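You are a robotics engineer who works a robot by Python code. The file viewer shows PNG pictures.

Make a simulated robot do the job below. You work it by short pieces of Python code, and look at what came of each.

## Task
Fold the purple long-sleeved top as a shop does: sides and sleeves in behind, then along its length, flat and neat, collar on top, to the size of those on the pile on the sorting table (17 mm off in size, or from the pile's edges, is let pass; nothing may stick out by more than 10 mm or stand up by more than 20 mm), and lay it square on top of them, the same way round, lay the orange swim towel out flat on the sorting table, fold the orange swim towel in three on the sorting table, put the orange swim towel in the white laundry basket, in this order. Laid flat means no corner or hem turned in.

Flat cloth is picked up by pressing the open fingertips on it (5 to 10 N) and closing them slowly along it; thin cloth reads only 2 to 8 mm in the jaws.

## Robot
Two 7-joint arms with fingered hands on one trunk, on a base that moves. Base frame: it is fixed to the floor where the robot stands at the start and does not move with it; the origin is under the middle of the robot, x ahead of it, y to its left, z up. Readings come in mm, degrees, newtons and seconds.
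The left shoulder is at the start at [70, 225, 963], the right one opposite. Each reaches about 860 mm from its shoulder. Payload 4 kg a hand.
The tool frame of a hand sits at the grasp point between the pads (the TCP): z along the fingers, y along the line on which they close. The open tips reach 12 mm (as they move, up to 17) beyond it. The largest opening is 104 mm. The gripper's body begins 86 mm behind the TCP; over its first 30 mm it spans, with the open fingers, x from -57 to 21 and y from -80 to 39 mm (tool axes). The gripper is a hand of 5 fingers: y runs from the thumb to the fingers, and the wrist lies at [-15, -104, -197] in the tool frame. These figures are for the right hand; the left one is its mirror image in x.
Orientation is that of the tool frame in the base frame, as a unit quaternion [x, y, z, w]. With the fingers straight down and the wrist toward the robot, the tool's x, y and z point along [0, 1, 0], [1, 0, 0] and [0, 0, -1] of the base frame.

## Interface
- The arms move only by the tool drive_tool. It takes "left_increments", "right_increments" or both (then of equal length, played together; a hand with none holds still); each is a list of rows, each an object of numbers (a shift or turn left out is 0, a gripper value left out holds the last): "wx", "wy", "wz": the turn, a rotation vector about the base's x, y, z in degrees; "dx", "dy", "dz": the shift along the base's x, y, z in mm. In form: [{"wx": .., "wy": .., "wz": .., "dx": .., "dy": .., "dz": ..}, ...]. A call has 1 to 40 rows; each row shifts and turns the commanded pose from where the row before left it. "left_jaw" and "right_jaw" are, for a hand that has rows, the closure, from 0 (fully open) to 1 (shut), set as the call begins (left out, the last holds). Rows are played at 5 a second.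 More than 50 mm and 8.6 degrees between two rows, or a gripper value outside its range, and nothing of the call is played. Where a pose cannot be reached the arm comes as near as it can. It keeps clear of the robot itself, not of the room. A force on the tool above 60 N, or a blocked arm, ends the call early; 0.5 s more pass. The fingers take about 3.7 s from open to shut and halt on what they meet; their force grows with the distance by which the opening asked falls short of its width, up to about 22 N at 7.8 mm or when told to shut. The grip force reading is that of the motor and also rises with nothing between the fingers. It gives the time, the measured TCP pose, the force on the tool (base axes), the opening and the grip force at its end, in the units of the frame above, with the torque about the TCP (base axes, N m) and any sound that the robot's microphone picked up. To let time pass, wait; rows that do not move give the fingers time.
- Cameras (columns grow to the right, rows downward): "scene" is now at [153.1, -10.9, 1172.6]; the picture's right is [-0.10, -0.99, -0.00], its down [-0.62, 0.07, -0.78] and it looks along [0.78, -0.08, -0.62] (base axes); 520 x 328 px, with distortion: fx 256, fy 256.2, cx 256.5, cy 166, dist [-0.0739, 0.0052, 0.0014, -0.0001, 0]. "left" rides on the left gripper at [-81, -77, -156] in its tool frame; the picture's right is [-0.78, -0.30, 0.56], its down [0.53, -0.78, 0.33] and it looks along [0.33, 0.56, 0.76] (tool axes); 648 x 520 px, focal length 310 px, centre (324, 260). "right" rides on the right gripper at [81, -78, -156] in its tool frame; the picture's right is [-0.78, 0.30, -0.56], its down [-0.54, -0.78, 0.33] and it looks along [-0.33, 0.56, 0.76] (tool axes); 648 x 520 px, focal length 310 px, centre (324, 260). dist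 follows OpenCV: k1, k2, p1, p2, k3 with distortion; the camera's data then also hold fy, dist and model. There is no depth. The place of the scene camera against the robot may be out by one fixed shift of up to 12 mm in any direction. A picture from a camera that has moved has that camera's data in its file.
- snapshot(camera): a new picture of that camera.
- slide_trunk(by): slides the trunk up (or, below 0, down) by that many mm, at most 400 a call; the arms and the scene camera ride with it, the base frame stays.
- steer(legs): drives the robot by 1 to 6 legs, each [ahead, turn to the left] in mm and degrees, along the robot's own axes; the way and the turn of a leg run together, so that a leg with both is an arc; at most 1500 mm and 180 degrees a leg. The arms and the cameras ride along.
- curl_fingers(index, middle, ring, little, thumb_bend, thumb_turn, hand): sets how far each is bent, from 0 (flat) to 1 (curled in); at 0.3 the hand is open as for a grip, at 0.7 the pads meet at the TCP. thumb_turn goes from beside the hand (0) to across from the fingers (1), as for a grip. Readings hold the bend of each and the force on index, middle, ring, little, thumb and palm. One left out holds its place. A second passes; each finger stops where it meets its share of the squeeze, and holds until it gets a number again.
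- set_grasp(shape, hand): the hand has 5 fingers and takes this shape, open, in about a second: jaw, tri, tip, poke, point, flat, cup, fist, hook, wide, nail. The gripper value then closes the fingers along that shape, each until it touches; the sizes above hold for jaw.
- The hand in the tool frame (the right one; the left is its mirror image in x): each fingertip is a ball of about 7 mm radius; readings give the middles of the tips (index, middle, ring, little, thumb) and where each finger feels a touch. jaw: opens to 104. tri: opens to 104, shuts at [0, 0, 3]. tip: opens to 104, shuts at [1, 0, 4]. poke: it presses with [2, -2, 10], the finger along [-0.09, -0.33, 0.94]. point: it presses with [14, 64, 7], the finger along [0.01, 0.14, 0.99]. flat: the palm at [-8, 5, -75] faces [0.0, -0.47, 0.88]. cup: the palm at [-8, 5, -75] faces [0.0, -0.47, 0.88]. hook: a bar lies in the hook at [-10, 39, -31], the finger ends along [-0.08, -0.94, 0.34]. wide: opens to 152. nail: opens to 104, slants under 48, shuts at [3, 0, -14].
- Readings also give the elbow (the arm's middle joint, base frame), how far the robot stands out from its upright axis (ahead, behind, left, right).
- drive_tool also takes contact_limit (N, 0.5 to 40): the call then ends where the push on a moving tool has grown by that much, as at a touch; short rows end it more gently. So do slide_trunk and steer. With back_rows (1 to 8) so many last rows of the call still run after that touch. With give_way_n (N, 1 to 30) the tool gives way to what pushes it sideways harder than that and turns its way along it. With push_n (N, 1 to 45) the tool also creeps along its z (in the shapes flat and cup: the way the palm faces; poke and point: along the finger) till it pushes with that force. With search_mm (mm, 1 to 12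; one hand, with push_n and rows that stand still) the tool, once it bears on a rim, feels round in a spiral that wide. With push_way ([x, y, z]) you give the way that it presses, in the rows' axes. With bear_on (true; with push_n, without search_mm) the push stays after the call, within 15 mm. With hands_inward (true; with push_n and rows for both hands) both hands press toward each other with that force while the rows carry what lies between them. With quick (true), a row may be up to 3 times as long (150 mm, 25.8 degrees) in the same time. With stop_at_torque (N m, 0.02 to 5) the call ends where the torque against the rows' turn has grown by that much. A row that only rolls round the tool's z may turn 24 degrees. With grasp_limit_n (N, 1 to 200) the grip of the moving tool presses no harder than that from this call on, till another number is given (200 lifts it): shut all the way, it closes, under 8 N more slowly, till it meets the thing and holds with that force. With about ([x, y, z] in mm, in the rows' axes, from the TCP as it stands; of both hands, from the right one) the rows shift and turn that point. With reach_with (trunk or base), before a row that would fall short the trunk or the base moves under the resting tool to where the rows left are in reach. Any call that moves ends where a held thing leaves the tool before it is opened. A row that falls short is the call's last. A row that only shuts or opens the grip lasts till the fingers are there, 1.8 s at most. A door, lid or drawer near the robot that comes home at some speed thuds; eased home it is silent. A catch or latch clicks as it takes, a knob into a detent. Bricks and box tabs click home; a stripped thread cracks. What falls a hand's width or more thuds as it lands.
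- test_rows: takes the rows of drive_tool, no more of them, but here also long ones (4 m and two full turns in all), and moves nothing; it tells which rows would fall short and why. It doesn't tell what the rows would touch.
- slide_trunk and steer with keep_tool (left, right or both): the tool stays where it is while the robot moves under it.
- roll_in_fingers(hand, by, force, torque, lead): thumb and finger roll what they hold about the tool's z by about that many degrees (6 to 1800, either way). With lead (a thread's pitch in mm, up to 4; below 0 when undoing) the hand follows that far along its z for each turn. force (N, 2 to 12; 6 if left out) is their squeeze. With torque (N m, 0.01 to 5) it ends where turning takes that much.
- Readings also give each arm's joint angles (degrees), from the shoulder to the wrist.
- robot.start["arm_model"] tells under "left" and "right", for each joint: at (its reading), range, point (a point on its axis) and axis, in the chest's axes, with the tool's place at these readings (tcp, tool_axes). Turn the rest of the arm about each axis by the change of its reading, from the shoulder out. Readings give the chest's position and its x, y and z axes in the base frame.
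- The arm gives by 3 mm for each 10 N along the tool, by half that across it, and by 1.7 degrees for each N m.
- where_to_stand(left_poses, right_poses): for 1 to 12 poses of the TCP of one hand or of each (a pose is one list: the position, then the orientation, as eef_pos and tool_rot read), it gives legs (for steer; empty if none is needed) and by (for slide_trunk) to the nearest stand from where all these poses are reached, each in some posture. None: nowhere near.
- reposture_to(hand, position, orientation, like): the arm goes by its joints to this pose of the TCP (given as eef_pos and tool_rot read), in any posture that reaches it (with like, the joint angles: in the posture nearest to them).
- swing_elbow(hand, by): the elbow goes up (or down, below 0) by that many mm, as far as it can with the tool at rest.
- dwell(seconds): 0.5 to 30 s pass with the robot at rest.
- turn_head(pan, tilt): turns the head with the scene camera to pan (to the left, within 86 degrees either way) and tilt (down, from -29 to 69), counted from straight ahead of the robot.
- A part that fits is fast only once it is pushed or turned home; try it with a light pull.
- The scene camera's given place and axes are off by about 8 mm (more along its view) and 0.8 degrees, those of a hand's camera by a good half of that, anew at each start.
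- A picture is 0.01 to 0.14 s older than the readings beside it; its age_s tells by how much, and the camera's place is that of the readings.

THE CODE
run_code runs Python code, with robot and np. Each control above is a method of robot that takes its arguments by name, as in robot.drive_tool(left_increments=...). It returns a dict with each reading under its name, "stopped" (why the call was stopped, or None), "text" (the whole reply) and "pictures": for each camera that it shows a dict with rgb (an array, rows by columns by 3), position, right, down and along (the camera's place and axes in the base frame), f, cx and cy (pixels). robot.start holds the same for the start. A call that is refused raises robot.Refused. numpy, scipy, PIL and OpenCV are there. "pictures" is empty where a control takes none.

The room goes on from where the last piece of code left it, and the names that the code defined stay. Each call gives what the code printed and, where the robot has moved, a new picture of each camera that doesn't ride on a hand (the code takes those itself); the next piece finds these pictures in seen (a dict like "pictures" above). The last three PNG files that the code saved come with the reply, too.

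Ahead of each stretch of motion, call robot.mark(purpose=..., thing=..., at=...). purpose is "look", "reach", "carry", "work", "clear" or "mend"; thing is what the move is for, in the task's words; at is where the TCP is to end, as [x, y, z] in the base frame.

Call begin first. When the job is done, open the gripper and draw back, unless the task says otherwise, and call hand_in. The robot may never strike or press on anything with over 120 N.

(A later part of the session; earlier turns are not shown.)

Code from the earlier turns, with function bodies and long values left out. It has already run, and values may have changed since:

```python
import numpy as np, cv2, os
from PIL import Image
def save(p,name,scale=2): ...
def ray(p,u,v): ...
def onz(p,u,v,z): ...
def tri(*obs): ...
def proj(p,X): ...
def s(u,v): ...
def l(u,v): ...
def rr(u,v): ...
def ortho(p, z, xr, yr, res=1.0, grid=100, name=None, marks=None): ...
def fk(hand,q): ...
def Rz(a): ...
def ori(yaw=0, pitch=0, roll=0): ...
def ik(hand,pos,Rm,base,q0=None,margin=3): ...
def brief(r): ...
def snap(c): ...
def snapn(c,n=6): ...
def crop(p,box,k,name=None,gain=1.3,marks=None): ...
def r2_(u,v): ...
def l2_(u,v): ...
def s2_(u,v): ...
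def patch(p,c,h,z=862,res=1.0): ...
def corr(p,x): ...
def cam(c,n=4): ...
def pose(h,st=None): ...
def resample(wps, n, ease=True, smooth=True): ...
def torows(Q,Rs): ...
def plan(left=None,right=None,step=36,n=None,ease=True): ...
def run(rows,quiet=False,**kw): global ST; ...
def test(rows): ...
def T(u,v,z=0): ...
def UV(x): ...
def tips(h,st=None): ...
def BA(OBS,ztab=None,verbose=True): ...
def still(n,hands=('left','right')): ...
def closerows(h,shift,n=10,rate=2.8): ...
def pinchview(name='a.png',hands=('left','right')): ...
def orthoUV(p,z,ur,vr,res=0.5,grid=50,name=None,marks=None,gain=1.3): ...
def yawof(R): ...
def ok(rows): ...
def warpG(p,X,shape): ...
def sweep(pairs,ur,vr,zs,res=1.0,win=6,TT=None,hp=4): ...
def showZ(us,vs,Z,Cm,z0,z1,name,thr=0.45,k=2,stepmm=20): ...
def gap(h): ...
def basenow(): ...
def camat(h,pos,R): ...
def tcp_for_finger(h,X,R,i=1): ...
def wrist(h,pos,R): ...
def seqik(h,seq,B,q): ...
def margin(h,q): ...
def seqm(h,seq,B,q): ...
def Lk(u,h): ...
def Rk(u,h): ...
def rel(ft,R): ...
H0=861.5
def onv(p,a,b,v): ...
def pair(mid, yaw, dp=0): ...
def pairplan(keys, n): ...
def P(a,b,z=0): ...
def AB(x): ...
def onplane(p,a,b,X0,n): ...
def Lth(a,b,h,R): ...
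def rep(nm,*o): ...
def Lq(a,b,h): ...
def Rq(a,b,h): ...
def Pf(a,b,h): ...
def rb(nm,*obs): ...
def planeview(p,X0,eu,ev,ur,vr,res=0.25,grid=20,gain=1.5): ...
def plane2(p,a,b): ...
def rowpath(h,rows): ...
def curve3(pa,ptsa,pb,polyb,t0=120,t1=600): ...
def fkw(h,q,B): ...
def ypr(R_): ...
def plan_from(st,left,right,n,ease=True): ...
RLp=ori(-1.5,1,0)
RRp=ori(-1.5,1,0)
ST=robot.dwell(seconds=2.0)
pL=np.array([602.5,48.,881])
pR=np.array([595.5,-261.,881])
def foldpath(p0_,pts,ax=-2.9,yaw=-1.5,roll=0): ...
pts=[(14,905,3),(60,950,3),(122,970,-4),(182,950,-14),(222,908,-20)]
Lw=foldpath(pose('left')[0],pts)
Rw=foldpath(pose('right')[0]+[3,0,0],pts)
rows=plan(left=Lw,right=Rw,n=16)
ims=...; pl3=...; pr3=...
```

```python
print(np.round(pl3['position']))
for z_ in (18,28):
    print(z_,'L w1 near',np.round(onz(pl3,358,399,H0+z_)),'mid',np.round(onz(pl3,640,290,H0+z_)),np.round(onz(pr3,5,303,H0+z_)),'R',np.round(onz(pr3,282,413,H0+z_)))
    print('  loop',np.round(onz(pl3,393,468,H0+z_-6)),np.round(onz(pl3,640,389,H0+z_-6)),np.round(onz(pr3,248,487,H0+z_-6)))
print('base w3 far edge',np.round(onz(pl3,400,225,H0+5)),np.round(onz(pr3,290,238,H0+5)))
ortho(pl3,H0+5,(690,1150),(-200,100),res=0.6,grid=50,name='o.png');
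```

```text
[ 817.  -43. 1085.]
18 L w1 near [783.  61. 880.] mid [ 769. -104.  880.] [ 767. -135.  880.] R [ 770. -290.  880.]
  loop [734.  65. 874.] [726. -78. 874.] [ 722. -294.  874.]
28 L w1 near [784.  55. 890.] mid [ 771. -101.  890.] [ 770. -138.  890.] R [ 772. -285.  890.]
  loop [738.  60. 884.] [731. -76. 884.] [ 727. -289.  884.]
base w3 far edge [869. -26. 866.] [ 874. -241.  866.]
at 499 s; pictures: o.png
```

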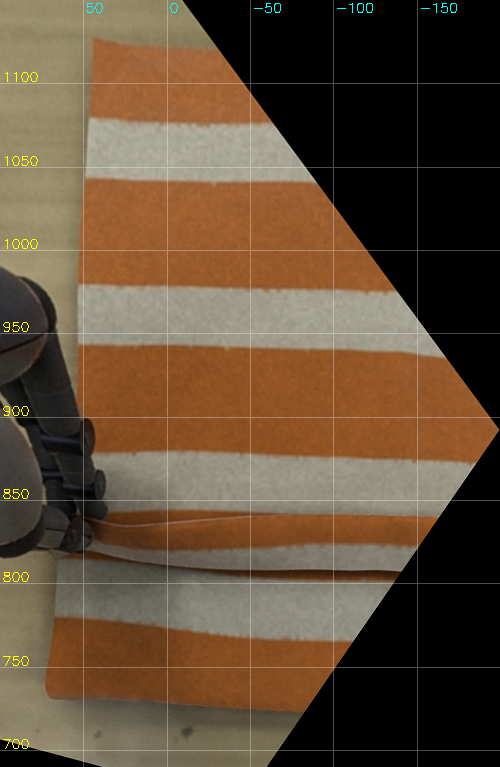

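```python
pl_,Rl_=pose('left'); pr_,Rr_=pose('right')
robot.mark(purpose='work',thing='orange swim towel',at=[860,35,895])
run(plan(left=[((860,35,895),Rl_)],right=[((856,-274,895),Rr_)],n=3),quiet=True)
robot.mark(purpose='clear',thing='orange swim towel',at=[900,70,980])
def rel(sg): return [dict(dx=0)]*2+[dict(dx=4),dict(dx=8,dy=2*sg,dz=3),dict(dx=12,dy=6*sg,dz=7),dict(dx=10,dy=10*sg,dz=14),dict(dx=4,dy=10*sg,dz=24),dict(dy=6*sg,dz=24),dict(dz=12)]
rows={'left_increments':rel(1),'right_increments':rel(-1)}
if ok(rows): run(rows,left_jaw=0.6,right_jaw=0.6)
ps3=cam('scene',3); pl3=cam('left',3); pr3=cam('right',3)
ortho(ps3,H0+12,(640,1160),(-380,160),res=0.6,grid=50,name='o.png')
ims=[crop(pl3,(250,200,648,520),2,gain=1.3),crop(pr3,(0,200,398,520),2,gain=1.3)]; Image.fromarray(np.hstack(ims)).save('a.png')
```

```text
t 503.5 stop None base [277.1, -94.0, -0.2] chest [279.0, -92.8, 1436.2]
  left [898.1  69.1 978.2] [0.706, 0.687, -0.123, -0.124] F [0.7 0.9 0.7] w 41.0 gf 0.0 ff [0.0, 0.0, 0.0, 0.0, 0.0, 0.0] q [58, 24, -74, 61, 53, -64, 38]
  right [ 894.9 -307.8  978.7] [0.704, 0.689, -0.121, -0.124] F [1.6 1.8 0.5] w 42.0 gf 0.0 ff [0.0, 0.0, 0.1, 0.0, 0.0, 0.0] q [49, 26, -56, 63, 44, -69, 31]
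at 503 s; pictures: scene, o.png, a.png
```

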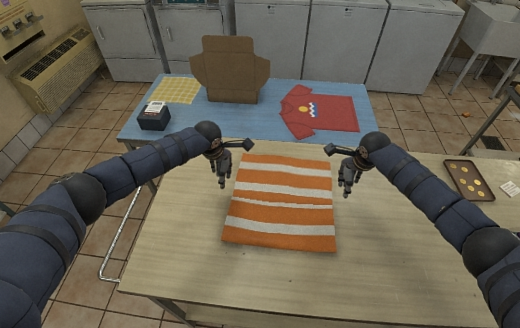

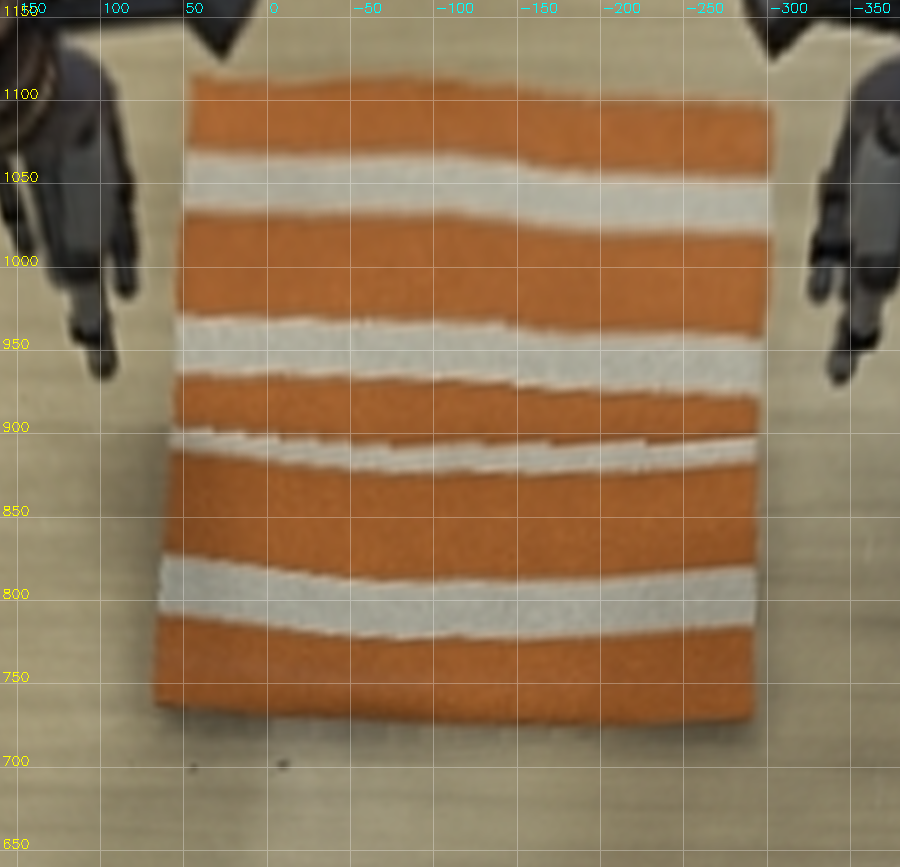

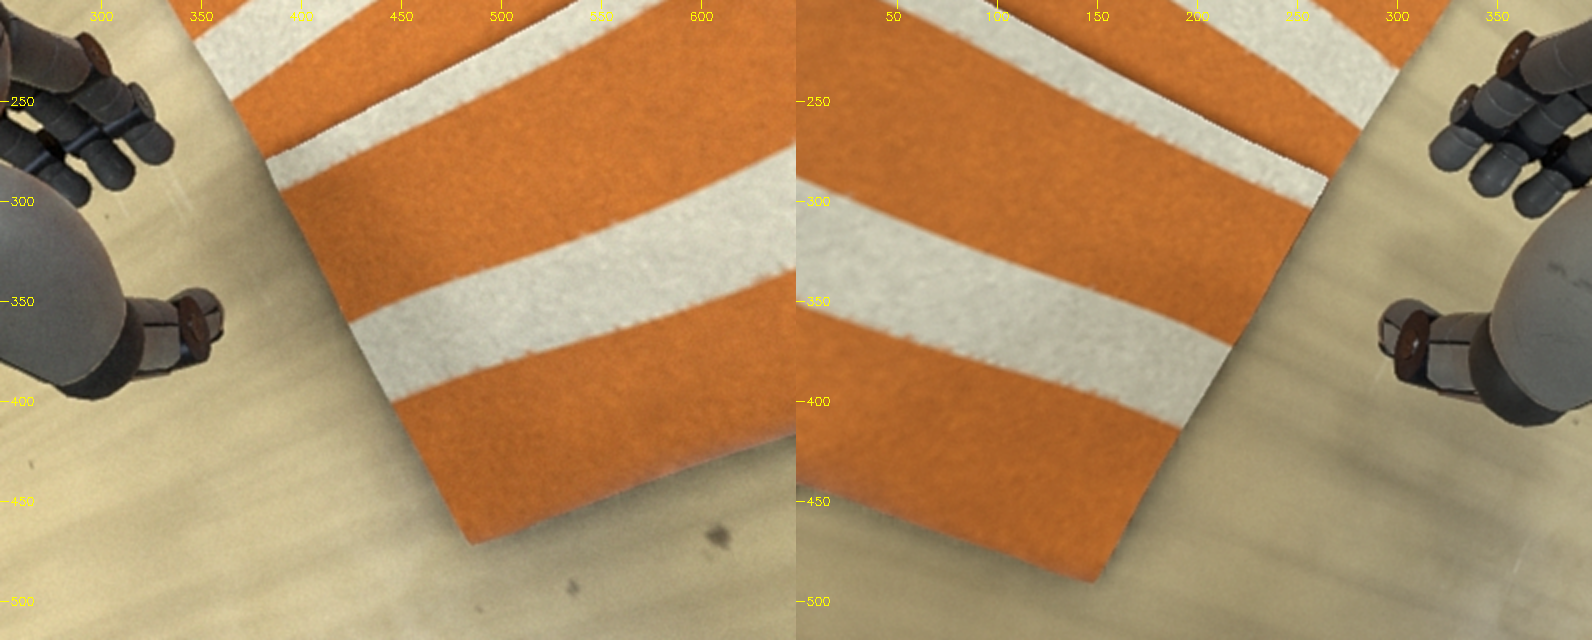

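```python
print('hem',np.round(onz(pl3,382,279,H0+11)),np.round(onz(pr3,266,288,H0+11)),np.round(onz(pl3,538,200,H0+11)),np.round(onz(pr3,95,200,H0+11)))
print('loop',np.round(onz(pl3,485,471,H0+12)),np.round(onz(pl3,645,417,H0+12)),np.round(onz(pr3,149,491,H0+12)))
a=ortho(pl3,H0+5,(700,1150),(-110,100),res=0.5,grid=25,name='o.png'); b=ortho(pr3,H0+5,(700,1150),(-330,-110),res=0.5,grid=25,name='o2.png')
Image.fromarray(np.hstack([np.array(Image.open('o.png')),np.array(Image.open('o2.png'))])).save('o.png'); os.remove('o2.png')
qL=np.array(ST['left_joint angles']); qR=np.array(ST['right_joint angles'])
for bx in (279,292):
  for cz in (1100,1180):
    Bq=(bx,-93,-0.2,cz)
    print(bx,cz,[seqm('left',[(nm,p_,R_)],Bq,np.array([84,60,-80,60,76,-71,38.])) for nm,p_,R_ in [('std',(1087,19,874),ori(-2,1,0)),('p4',(1087,19,874),ori(-2,4,0)),('diag',(1092,12,874),ori(-35,1,25))]],
       [seqm('right',[(nm,p_,R_)],Bq,np.array([84,60,-80,60,76,-71,38.])) for nm,p_,R_ in [('std',(1073,-285,874),ori(-2,1,0))]])
```

```text
hem [910.  53. 872.] [ 903. -295.  872.] [896. -84. 872.] [ 897. -150.  872.]
loop [738.  65. 874.] [737. -48. 874.] [ 729. -293.  874.]
279 1100 [[('std', 0, 17, 19, 20)], [('p4', 0, 28, 30, 29)], [('diag', 0, 28, 31, -7)]] [[('std', 0, 36, 38, 29)]]
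279 1180 [[('std', 6, 5, 7, 14)], [('p4', 0, 17, 19, 24)], [('diag', 0, 19, 20, -11)]] [[('std', 0, 29, 31, 28)]]
292 1100 [[('std', 0, 31, 33, 29)], [('p4', 0, 34, 39, 35)], [('diag', 0, 32, 40, -1)]] [[('std', 0, 43, 45, 33)]]
292 1180 [[('std', 0, 23, 24, 27)], [('p4', 0, 31, 32, 34)], [('diag', 0, 29, 33, -1)]] [[('std', 0, 39, 40, 34)]]
at 503 s; pictures: o.png
```

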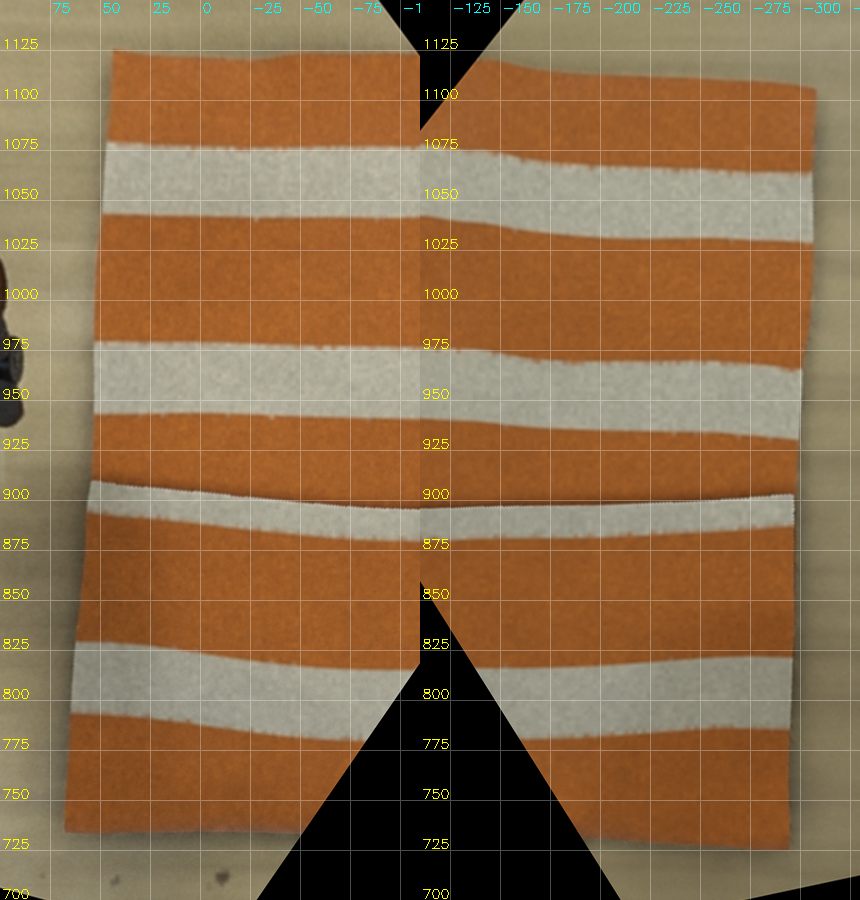

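```python
robot.mark(purpose='reach',thing='orange swim towel',at=[1087,21,881])
ST=robot.slide_trunk(by=-320,keep_tool='both'); brief(ST)
ST=robot.steer(legs=[[13,0]]); brief(ST)
RLp=ori(-2,0.5,0); RRp=ori(-2,0.5,0)
pL=np.array([1087.,22.,881]); pR=np.array([1071.,-284.,881])
rows=plan(left=[((1030,35,945),ori(-2,-3,0)),(pL+[0,0,22],RLp),(pL,RLp)],right=[((1020,-292,945),ori(-2,-3,0)),(pR+[0,0,22],RRp),(pR,RRp)],n=11)
print(ok(rows))
```

```text
t 508.8 stop None base [277.1, -94.0, -0.2] chest [278.6, -92.9, 1116.1]
  left [898.   69.  979.1] [0.706, 0.687, -0.123, -0.125] F [-0.6 -0.9 -0.5] w 41.0 gf 0.0 ff [0.0, 0.0, 0.0, 0.0, 0.0, 0.0] q [84, 29, -64, 76, 68, -98, 40]
  right [ 895.3 -307.6  979.4] [0.703, 0.69, -0.122, -0.124] F [0.9 0.2 1.9] w 42.0 gf 0.1 ff [0.1, 0.1, 0.0, 0.0, 0.1, 0.0] q [75, 30, -48, 78, 57, -106, 34]
t 510.1 stop None base [293.6, -91.7, -0.4] chest [291.3, -92.9, 1116.1]
  left [910.8  69.  978.9] [0.706, 0.687, -0.123, -0.125] F [ 0.7 -3.8  0.6] w 41.0 gf 0.0 ff [0.0, 0.0, 0.0, 0.0, 0.1, 0.1] q [84, 29, -64, 76, 68, -98, 40]
  right [ 907.7 -307.6  979. ] [0.703, 0.69, -0.122, -0.124] F [1.  0.7 2.1] w 42.0 gf 0.2 ff [0.0, 0.0, 0.0, 0.0, 0.0, 0.1] q [75, 30, -48, 78, 57, -106, 34]
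True
at 510 s; pictures: scene
```

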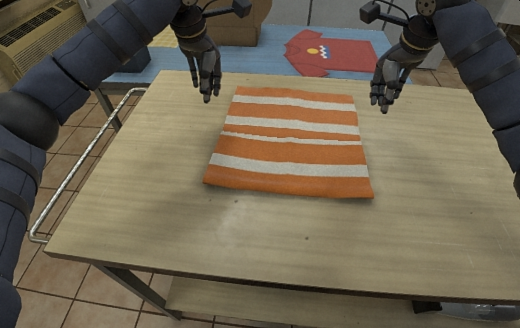

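```python
pL=np.array([1088.,22.,881]); pR=np.array([1073.,-284.,881])
rows=plan(left=[((1030,35,945),ori(-2,-3,0)),(pL+[0,0,22],RLp),(pL,RLp)],right=[((1020,-292,945),ori(-2,-3,0)),(pR+[0,0,22],RRp),(pR,RRp)],n=11)
if ok(rows):
    run(rows,quiet=True,left_jaw=0.65,right_jaw=0.65)
    dn=[dict(dz=-3),dict(dz=-3)]+[dict(dx=0)]*4
    run({'left_increments':dn,'right_increments':dn},push_n=8)
    print(np.round(tips('left')),np.round(tips('right')))
    ims=[crop(cam('left'),(270,220,420,390),5,gain=1.5),crop(cam('right'),(230,220,380,390),5,gain=1.5)]; Image.fromarray(np.hstack(ims)).save('a.png')
```

```text
t 514.6 stop None base [293.6, -91.7, -0.4] chest [289.6, -92.7, 1116.2]
  left [1087.8   21.5  874. ] [0.72, 0.694, 0.003, 0.007] F [-0.4  0.6  8.1] w 36.8 gf 0.2 ff [0.0, 0.1, 0.0, 0.0, 0.0, 0.0] q [80, 5, -66, 29, 50, -57, 24]
  right [1073.4 -283.4  873.9] [0.719, 0.695, 0.007, 0.003] F [1.7 1.8 7.7] w 30.0 gf 1.1 ff [0.0, 0.0, 0.0, 0.1, 0.0, 0.0] q [72, 15, -52, 44, 39, -64, 24]
[[1112.   15.  870.]
 [1113.   31.  870.]
 [1115.   49.  874.]
 [1117.   63.  886.]
 [1062.   23.  870.]] [[1094. -278.  870.]
 [1096. -295.  871.]
 [1090. -310.  873.]
 [1092. -326.  886.]
 [1054. -283.  872.]]
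at 515 s; pictures: scene, a.png
```

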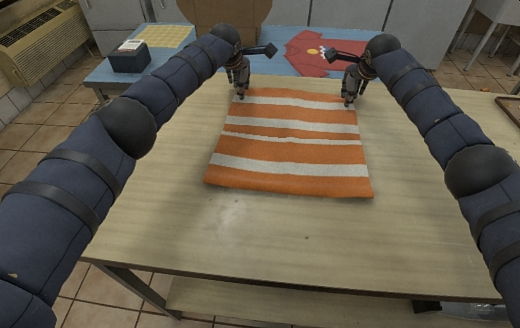

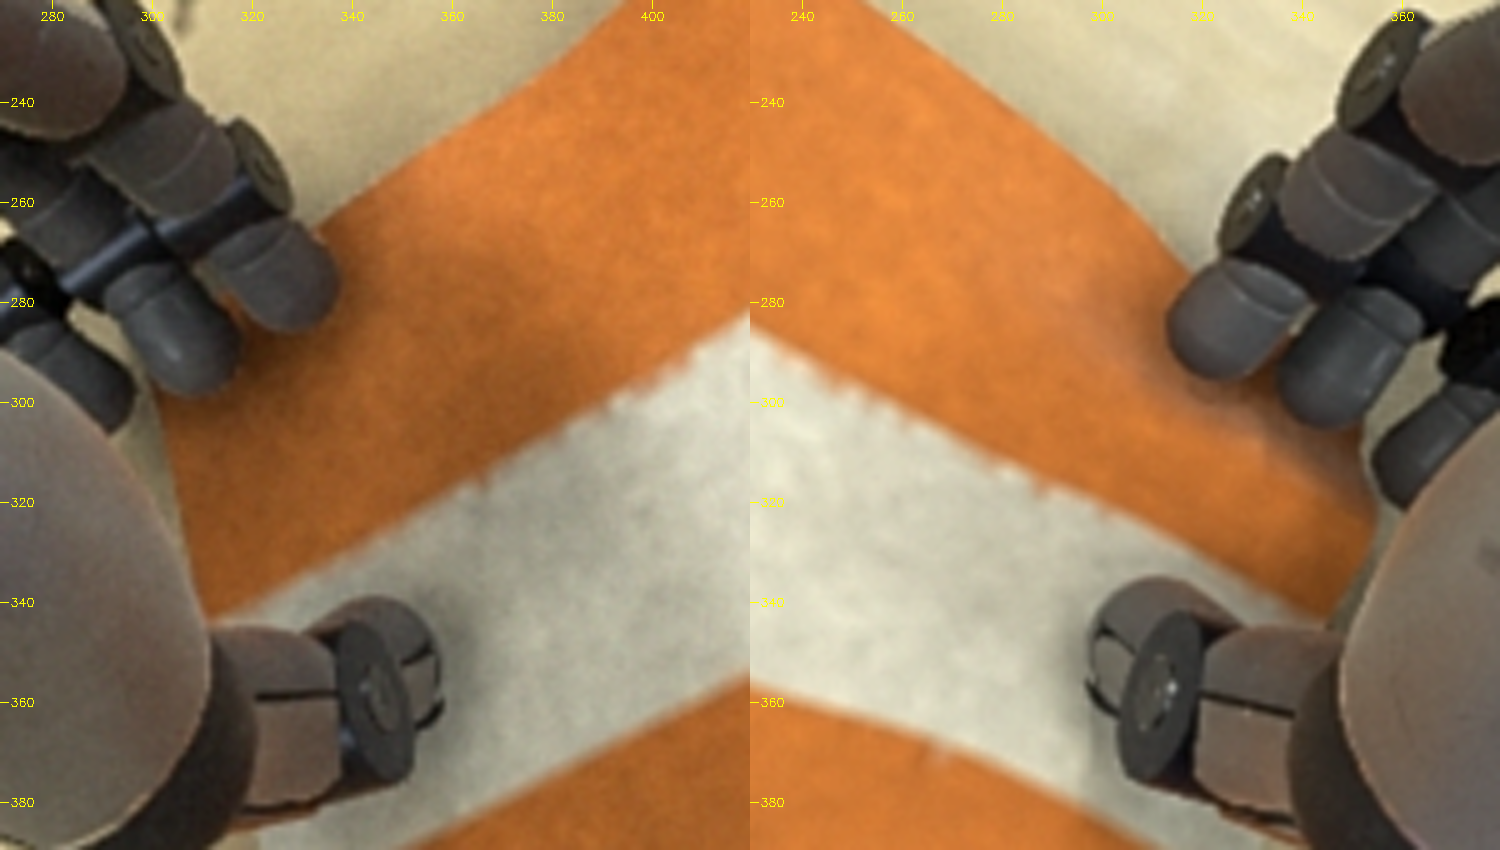

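```python
robot.mark(purpose='work',thing='orange swim towel',at=[1072,22,874])
run({'left_increments':closerows('left',-16),'right_increments':closerows('right',-13)},left_jaw=1.0,right_jaw=1.0,push_n=8)
print(gap('left'),gap('right'))
ims=[crop(cam('left'),(270,240,420,410),5,gain=1.5),crop(cam('right'),(230,240,380,410),5,gain=1.5)]; Image.fromarray(np.hstack(ims)).save('a.png')
```

```text
t 517.1 stop None base [293.6, -91.7, -0.4] chest [289.7, -93.1, 1116.2]
  left [1072.5   20.9  874.9] [0.721, 0.693, 0.004, 0.009] F [ 2.  -1.6  9.6] w 0.0 gf 22.1 ff [0.1, 0.0, 0.1, 0.0, 0.0, 0.0] q [78, 10, -66, 41, 48, -60, 30]
  right [1060.6 -283.   873.8] [0.719, 0.695, 0.009, 0.004] F [ 3.   0.7 10. ] w 6.8 gf 22.4 ff [0.0, 0.1, 0.0, 0.1, 0.0, 0.1] q [70, 17, -52, 51, 38, -66, 27]
16.5 16.1
at 517 s; pictures: scene, a.png
```

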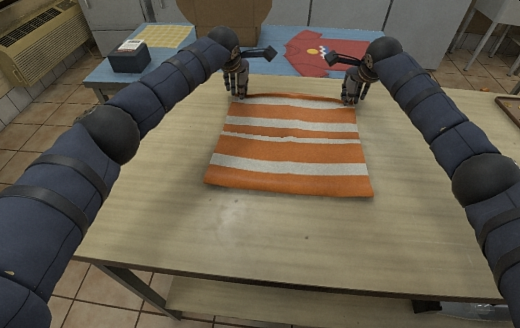

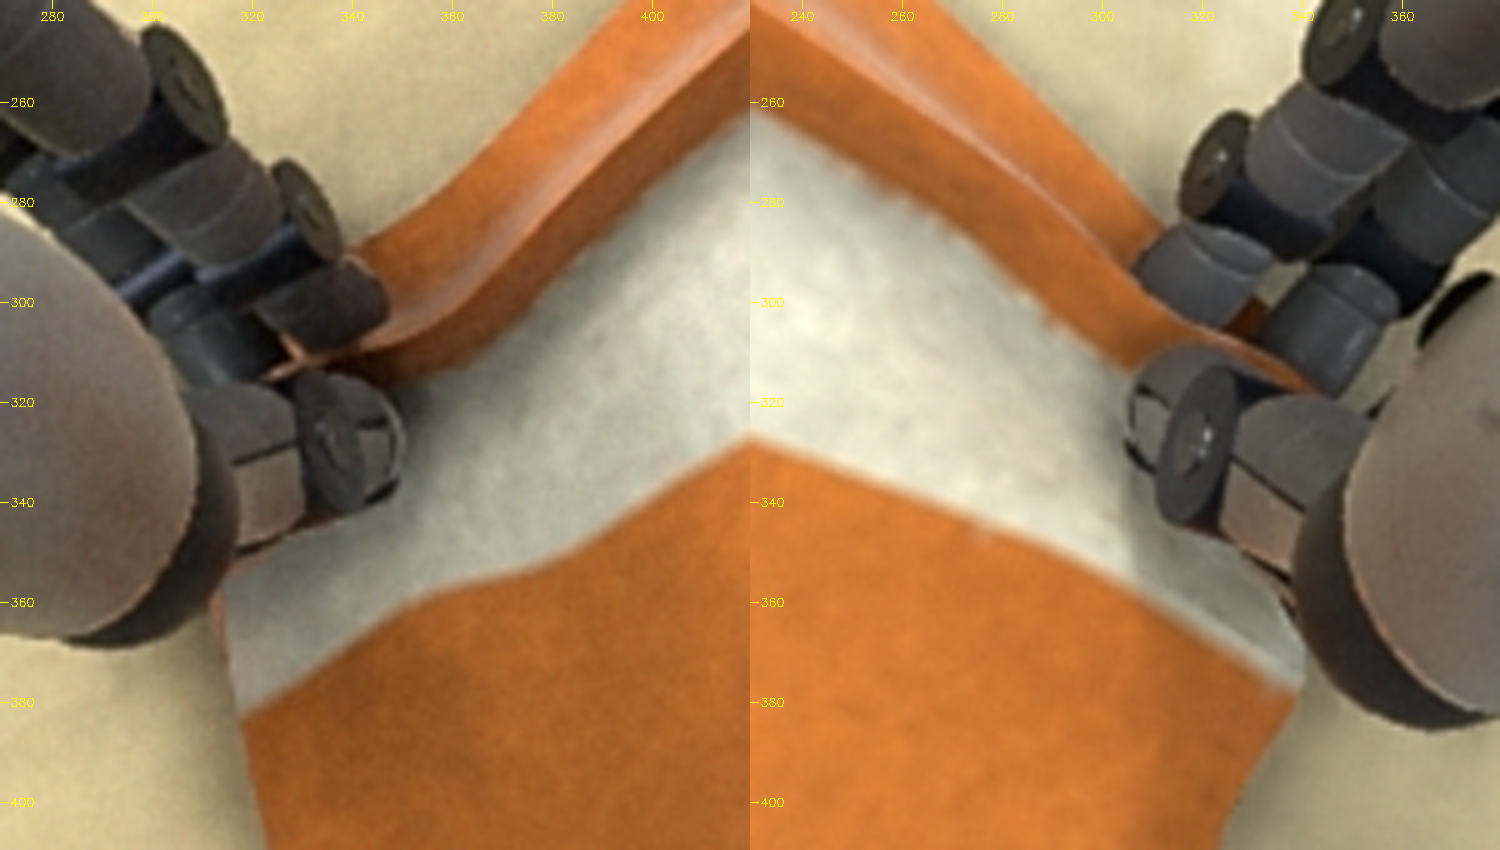

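```python
Lw=[((1058,22,905),ori(-2,0,0)),((1008,25,962),ori(-2,2,0)),((930,30,988),ori(-2,8,0)),((850,35,965),ori(-2,16,0)),((798,38,918),ori(-2,22,0))]
Rw=[((1046,-283,905),ori(-2,0,0)),((997,-281,962),ori(-2,2,0)),((919,-277,988),ori(-2,8,0)),((838,-272,965),ori(-2,16,0)),((786,-269,918),ori(-2,22,0))]
rows=plan(left=Lw,right=Rw,n=17)
robot.mark(purpose='work',thing='orange swim towel',at=[798,38,918])
if ok(rows):
    run(rows); print(gap('left'),gap('right'))
    ps3=cam('scene',3); pl3=cam('left',3); pr3=cam('right',3)
    crop(ps3,(170,90,410,220),4,'c0.png')
    ims=[crop(pl3,(250,100,648,480),2,gain=1.3),crop(pr3,(0,100,398,480),2,gain=1.3)]; Image.fromarray(np.hstack(ims)).save('a.png')
```

```text
t 520.9 stop None base [293.6, -91.7, -0.4] chest [291.6, -93.0, 1115.9]
  left [796.9  39.  911.2] [0.705, 0.685, 0.131, 0.131] F [ 1.4 -3.1  1.5] w 0.0 gf 22.1 ff [0.1, 0.0, 0.1, 0.1, 0.1, 0.0] q [60, 47, -72, 135, 16, -89, 76]
  right [ 785.  -269.8  910.8] [0.708, 0.681, 0.128, 0.135] F [1.7 1.6 2.5] w 4.0 gf 22.1 ff [0.0, 0.0, 0.0, 0.0, 0.0, 0.0] q [44, 49, -53, 139, 13, -91, 67]
15.6 14.3
at 521 s; pictures: scene, c0.png, a.png
```

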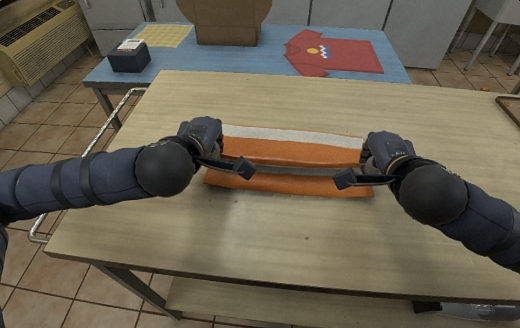

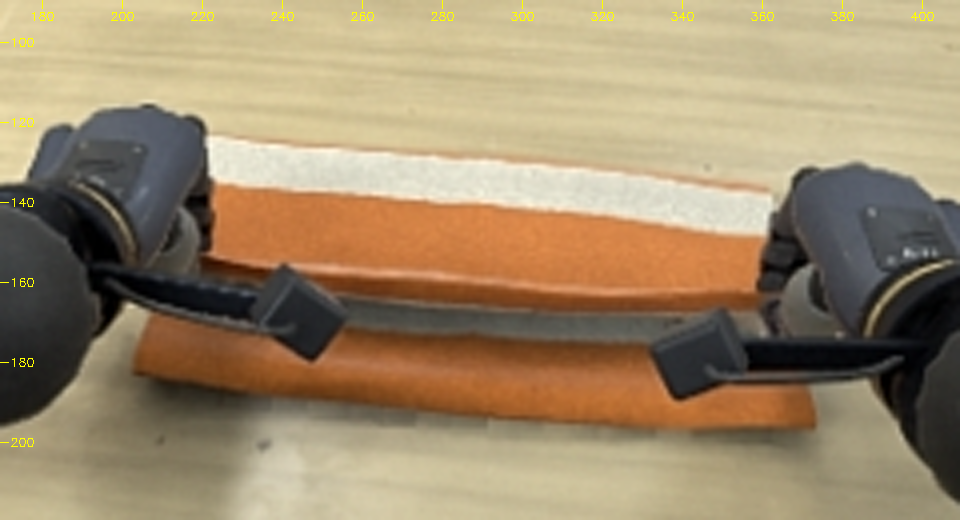

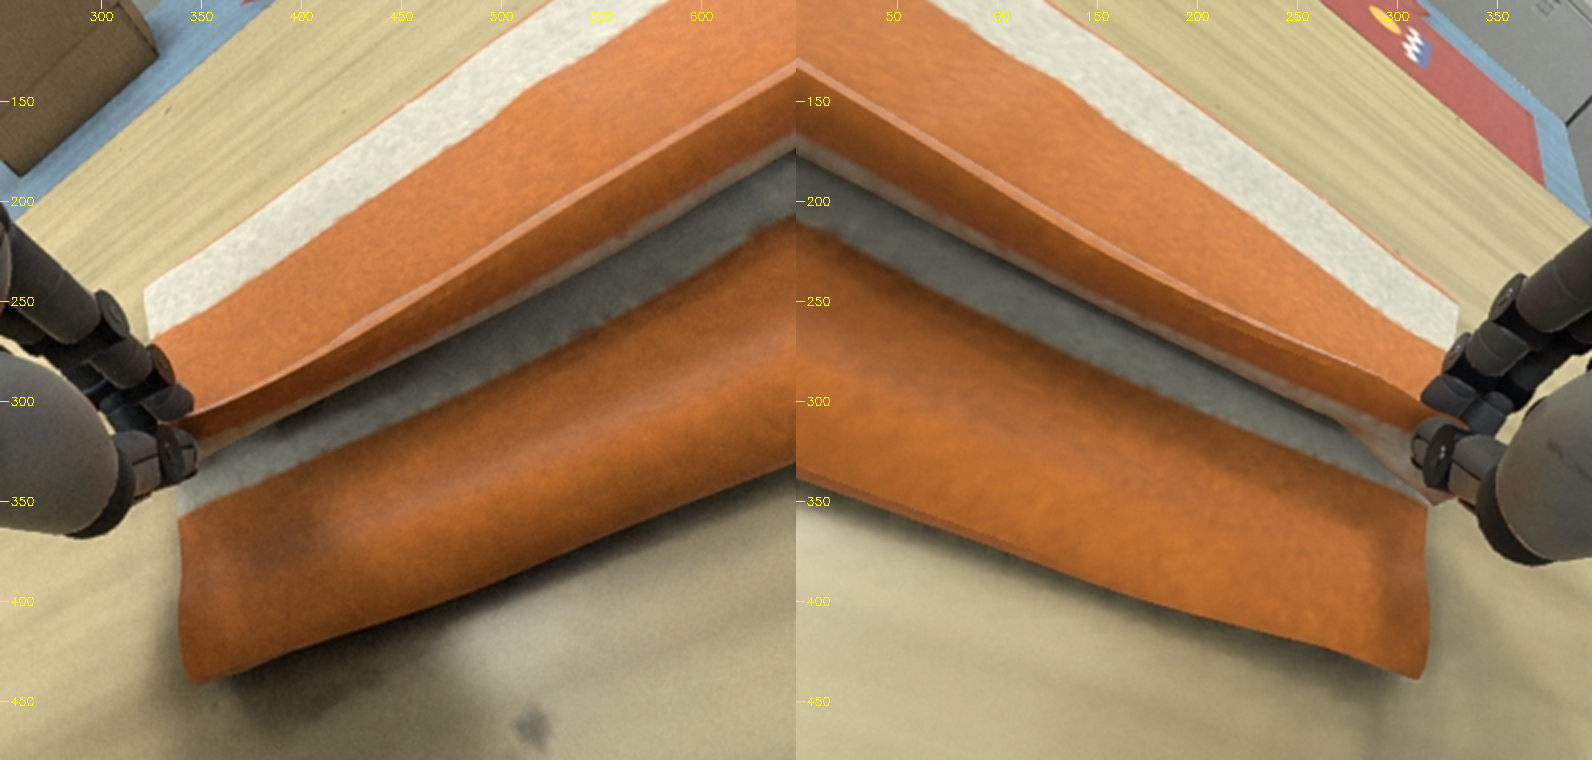

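```python
for z_ in (18,25,32):
    print(z_,'stripe near bd: L',np.round(onz(pl3,330,268,H0+z_)),'mid',np.round(onz(pl3,582,101,H0+z_)),np.round(onz(pr3,72,101,H0+z_)),'R',np.round(onz(pr3,322,275,H0+z_)),' scene',np.round(onz(ps3,224,135.7,H0+z_)),np.round(onz(ps3,290,140.5,H0+z_)),np.round(onz(ps3,358,148,H0+z_)))
rb('R stripe corner',(pr3,331,251),(ps3,361.5,137.5))
print('loop',np.round(onz(pl3,347,441,H0+10)),np.round(onz(pl3,645,332,H0+10)),np.round(onz(pr3,311,439,H0+10)))
```

```text
18 stripe near bd: L [881.  51. 880.] mid [ 873. -163.  880.] [878. -78. 880.] R [ 864. -289.  880.]  scene [881.  44. 880.] [ 877. -119.  880.] [ 867. -281.  880.]
25 stripe near bd: L [871.  47. 886.] mid [ 863. -157.  886.] [868. -83. 886.] R [ 854. -284.  886.]  scene [873.  42. 886.] [ 870. -118.  886.] [ 859. -278.  886.]
32 stripe near bd: L [861.  43. 894.] mid [ 853. -151.  894.] [857. -89. 894.] R [ 844. -279.  894.]  scene [866.  40. 894.] [ 863. -117.  894.] [ 852. -274.  894.]
R stripe corner [ 899. -294.  884.] [0.5, 0.2]
loop [740.  65. 872.] [731. -81. 872.] [ 735. -294.  872.]
at 521 s; pictures: none, as the robot has not moved
```

```python
robot.mark(purpose='clear',thing='orange swim towel',at=[770,90,990])
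def rel(sg): return [dict(dx=0)]*2+[dict(dx=-2,dy=2*sg,dz=1),dict(dx=-5,dy=6*sg,dz=3),dict(dx=-8,dy=12*sg,dz=7),dict(dx=-8,dy=14*sg,dz=14),dict(dx=-3,dy=10*sg,dz=22),dict(dy=6*sg,dz=22),dict(dz=12)]
rows={'left_increments':rel(1),'right_increments':rel(-1)}
if ok(rows): run(rows,left_jaw=0.6,right_jaw=0.6)
ST=robot.dwell(seconds=2.0)
ps3=cam('scene',3); pl3=cam('left',3); pr3=cam('right',3)
crop(ps3,(170,90,410,220),4,'c0.png')
ims=[crop(pl3,(300,100,648,500),2,gain=1.3),crop(pr3,(0,100,348,500),2,gain=1.3)]; Image.fromarray(np.hstack(ims)).save('a.png')
```

```text
right hand would fall short: row 6, 7 (row 6: joint 4 at its end (1 is at the shoulder); short by 4.0 mm and 0.0 degrees; the last pose is in reach with the trunk moved by -50.0 mm; with reach_with the robot looks for a place from which the rows are in reach)
left fingertips at the last pose, as now bent (base frame): [[778.0, 84.0, 990.0], [780.0, 100.0, 990.0], [772.0, 117.0, 992.0], [770.0, 132
at 523 s; pictures: scene, c0.png, a.png
```

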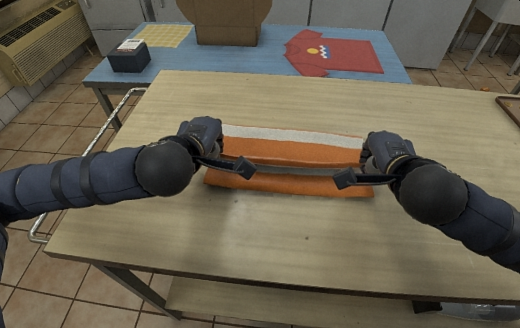

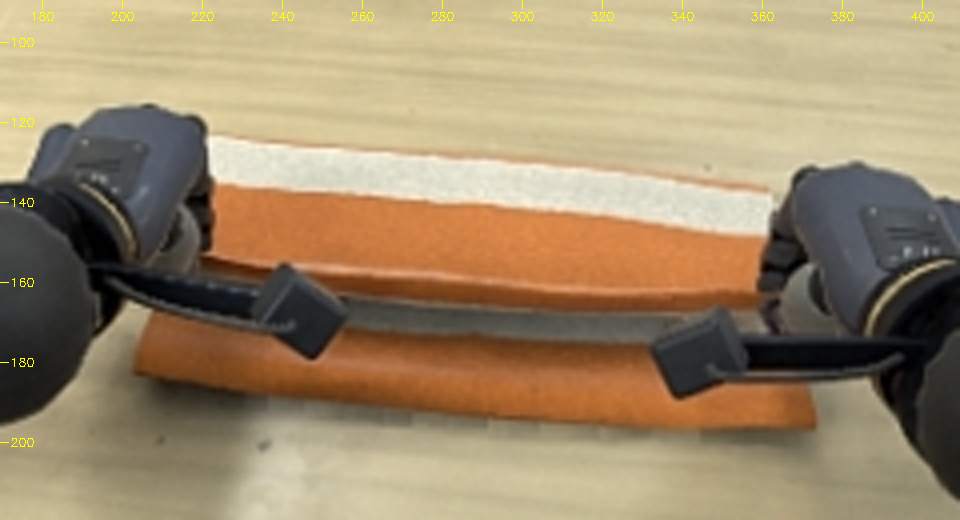

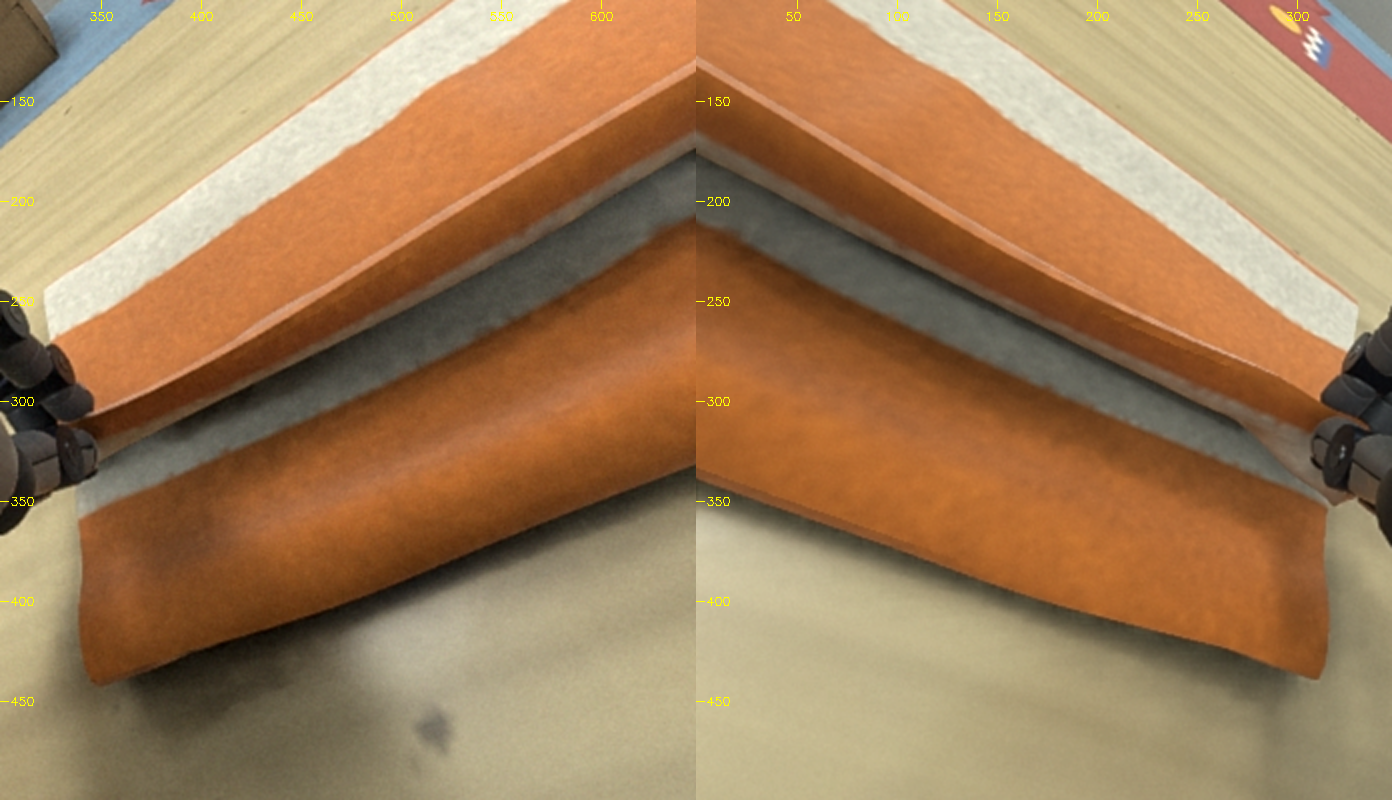

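```python
def rel(sg): return [dict(dx=0)]*2+[dict(dx=-2,dy=2*sg,dz=1,wy=1),dict(dx=-5,dy=6*sg,dz=3,wy=2),dict(dx=-8,dy=12*sg,dz=7,wy=3),dict(dx=-8,dy=14*sg,dz=14,wy=3),dict(dx=-3,dy=10*sg,dz=22,wy=3),dict(dy=6*sg,dz=22,wy=3),dict(dz=12,wy=2)]
rows={'left_increments':rel(1),'right_increments':rel(-1)}
if ok(rows):
    run(rows,left_jaw=0.6,right_jaw=0.6)
    ST=robot.dwell(seconds=2.0)
    ps3=cam('scene',3); pl3=cam('left',3); pr3=cam('right',3)
    crop(ps3,(170,90,410,220),4,'c0.png')
    ims=[crop(pl3,(300,100,648,500),2,gain=1.3),crop(pr3,(0,100,348,500),2,gain=1.3)]; Image.fromarray(np.hstack(ims)).save('a.png')
```

```text
t 526.1 stop None base [293.6, -91.7, -0.4] chest [291.9, -92.9, 1116.1]
  left [771.7  89.6 992.6] [0.716, 0.697, 0.025, 0.029] F [-0.1 -1.7  0.9] w 42.0 gf 0.0 ff [0.0, 0.0, 0.0, 0.1, 0.0, 0.0] q [74, 53, -58, 132, 56, -96, 66]
  right [ 759.5 -319.4  991.5] [0.719, 0.694, 0.02, 0.035] F [2.1 1.4 0.1] w 43.0 gf 0.1 ff [0.0, 0.0, 0.1, 0.1, 0.0, 0.0] q [58, 53, -38, 134, 52, -105, 58]
at 528 s; pictures: scene, c0.png, a.png
```

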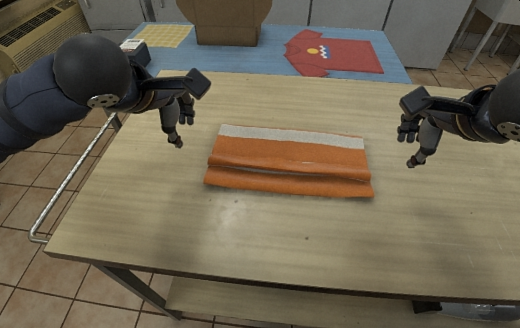

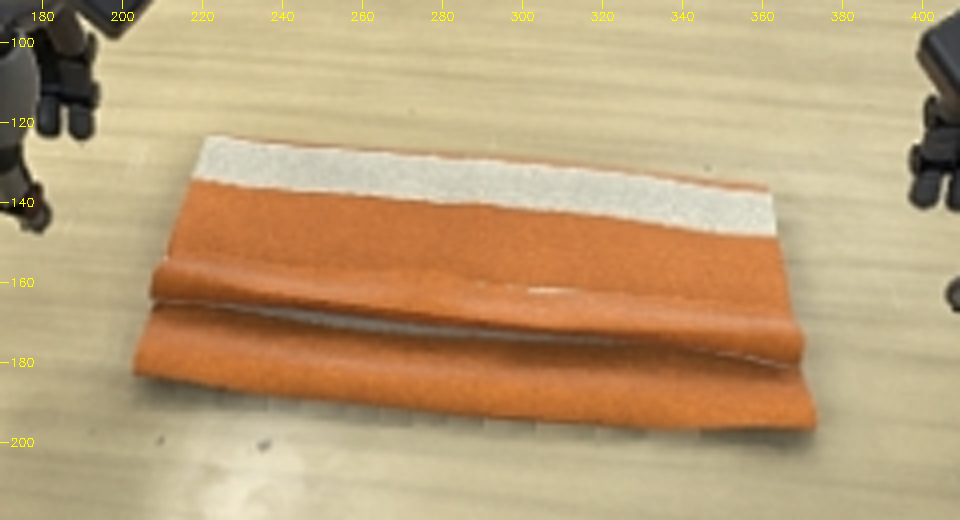

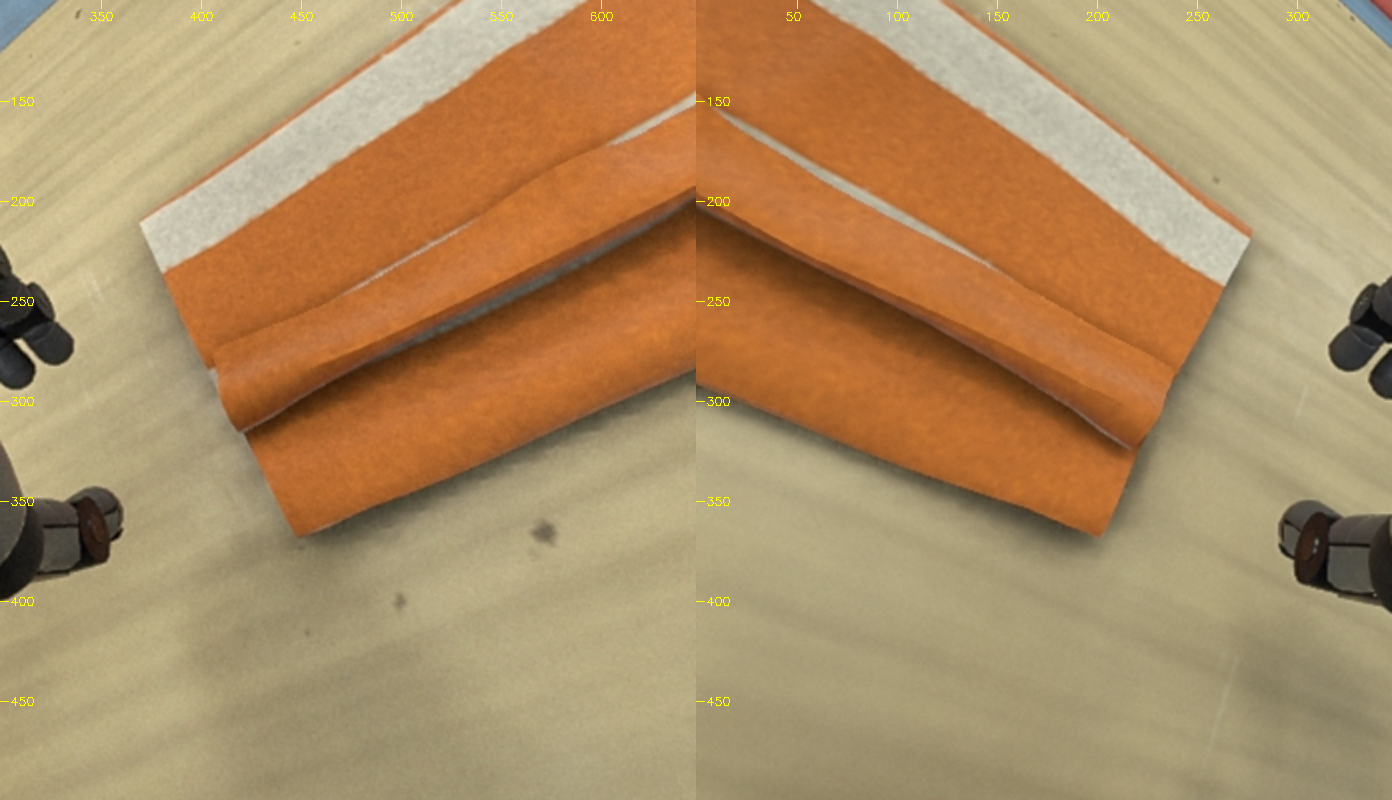

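```python
rb('L w4 near',(pl3,381,235),(ps3,217.3,134.5)); rb('L w4 far',(pl3,369.5,211),(ps3,221,123.7))
rb('L roll front',(pl3,420.5,315.5),(ps3,207.3,164)); rb('L A loop',(pl3,448,368),(ps3,203,182.5))
rb('R w4 near',(pr3,264,242),(ps3,363.5,148)); rb('R roll front',(pr3,218,324),(ps3,369.5,180.5)); rb('R A loop',(pr3,203,367),(ps3,373.5,196))
a=crop(pl3,(370,240,470,380),6,gain=1.3); b=crop(pr3,(170,240,270,380),6,gain=1.3); Image.fromarray(np.hstack([a,b])).save('a.png')
a=crop(ps3,(195,115,255,190),10,gain=1.3); b=crop(ps3,(325,125,385,200),10,gain=1.3); Image.fromarray(np.hstack([a,b])).save('c0.png')
```

```text
L w4 near [883.  59. 882.] [2.5, 1.1]
L w4 far [911.  54. 893.] [1.7, 0.7]
L roll front [785.  63. 883.] [2.3, 0.9]
L A loop [739.  64. 875.] [1.5, 0.6]
R w4 near [ 870. -296.  877.] [0.2, 0.1]
R roll front [ 768. -288.  883.] [0.4, 0.2]
R A loop [ 736. -294.  872.] [0.1, 0.0]
at 528 s; pictures: a.png, c0.png
```

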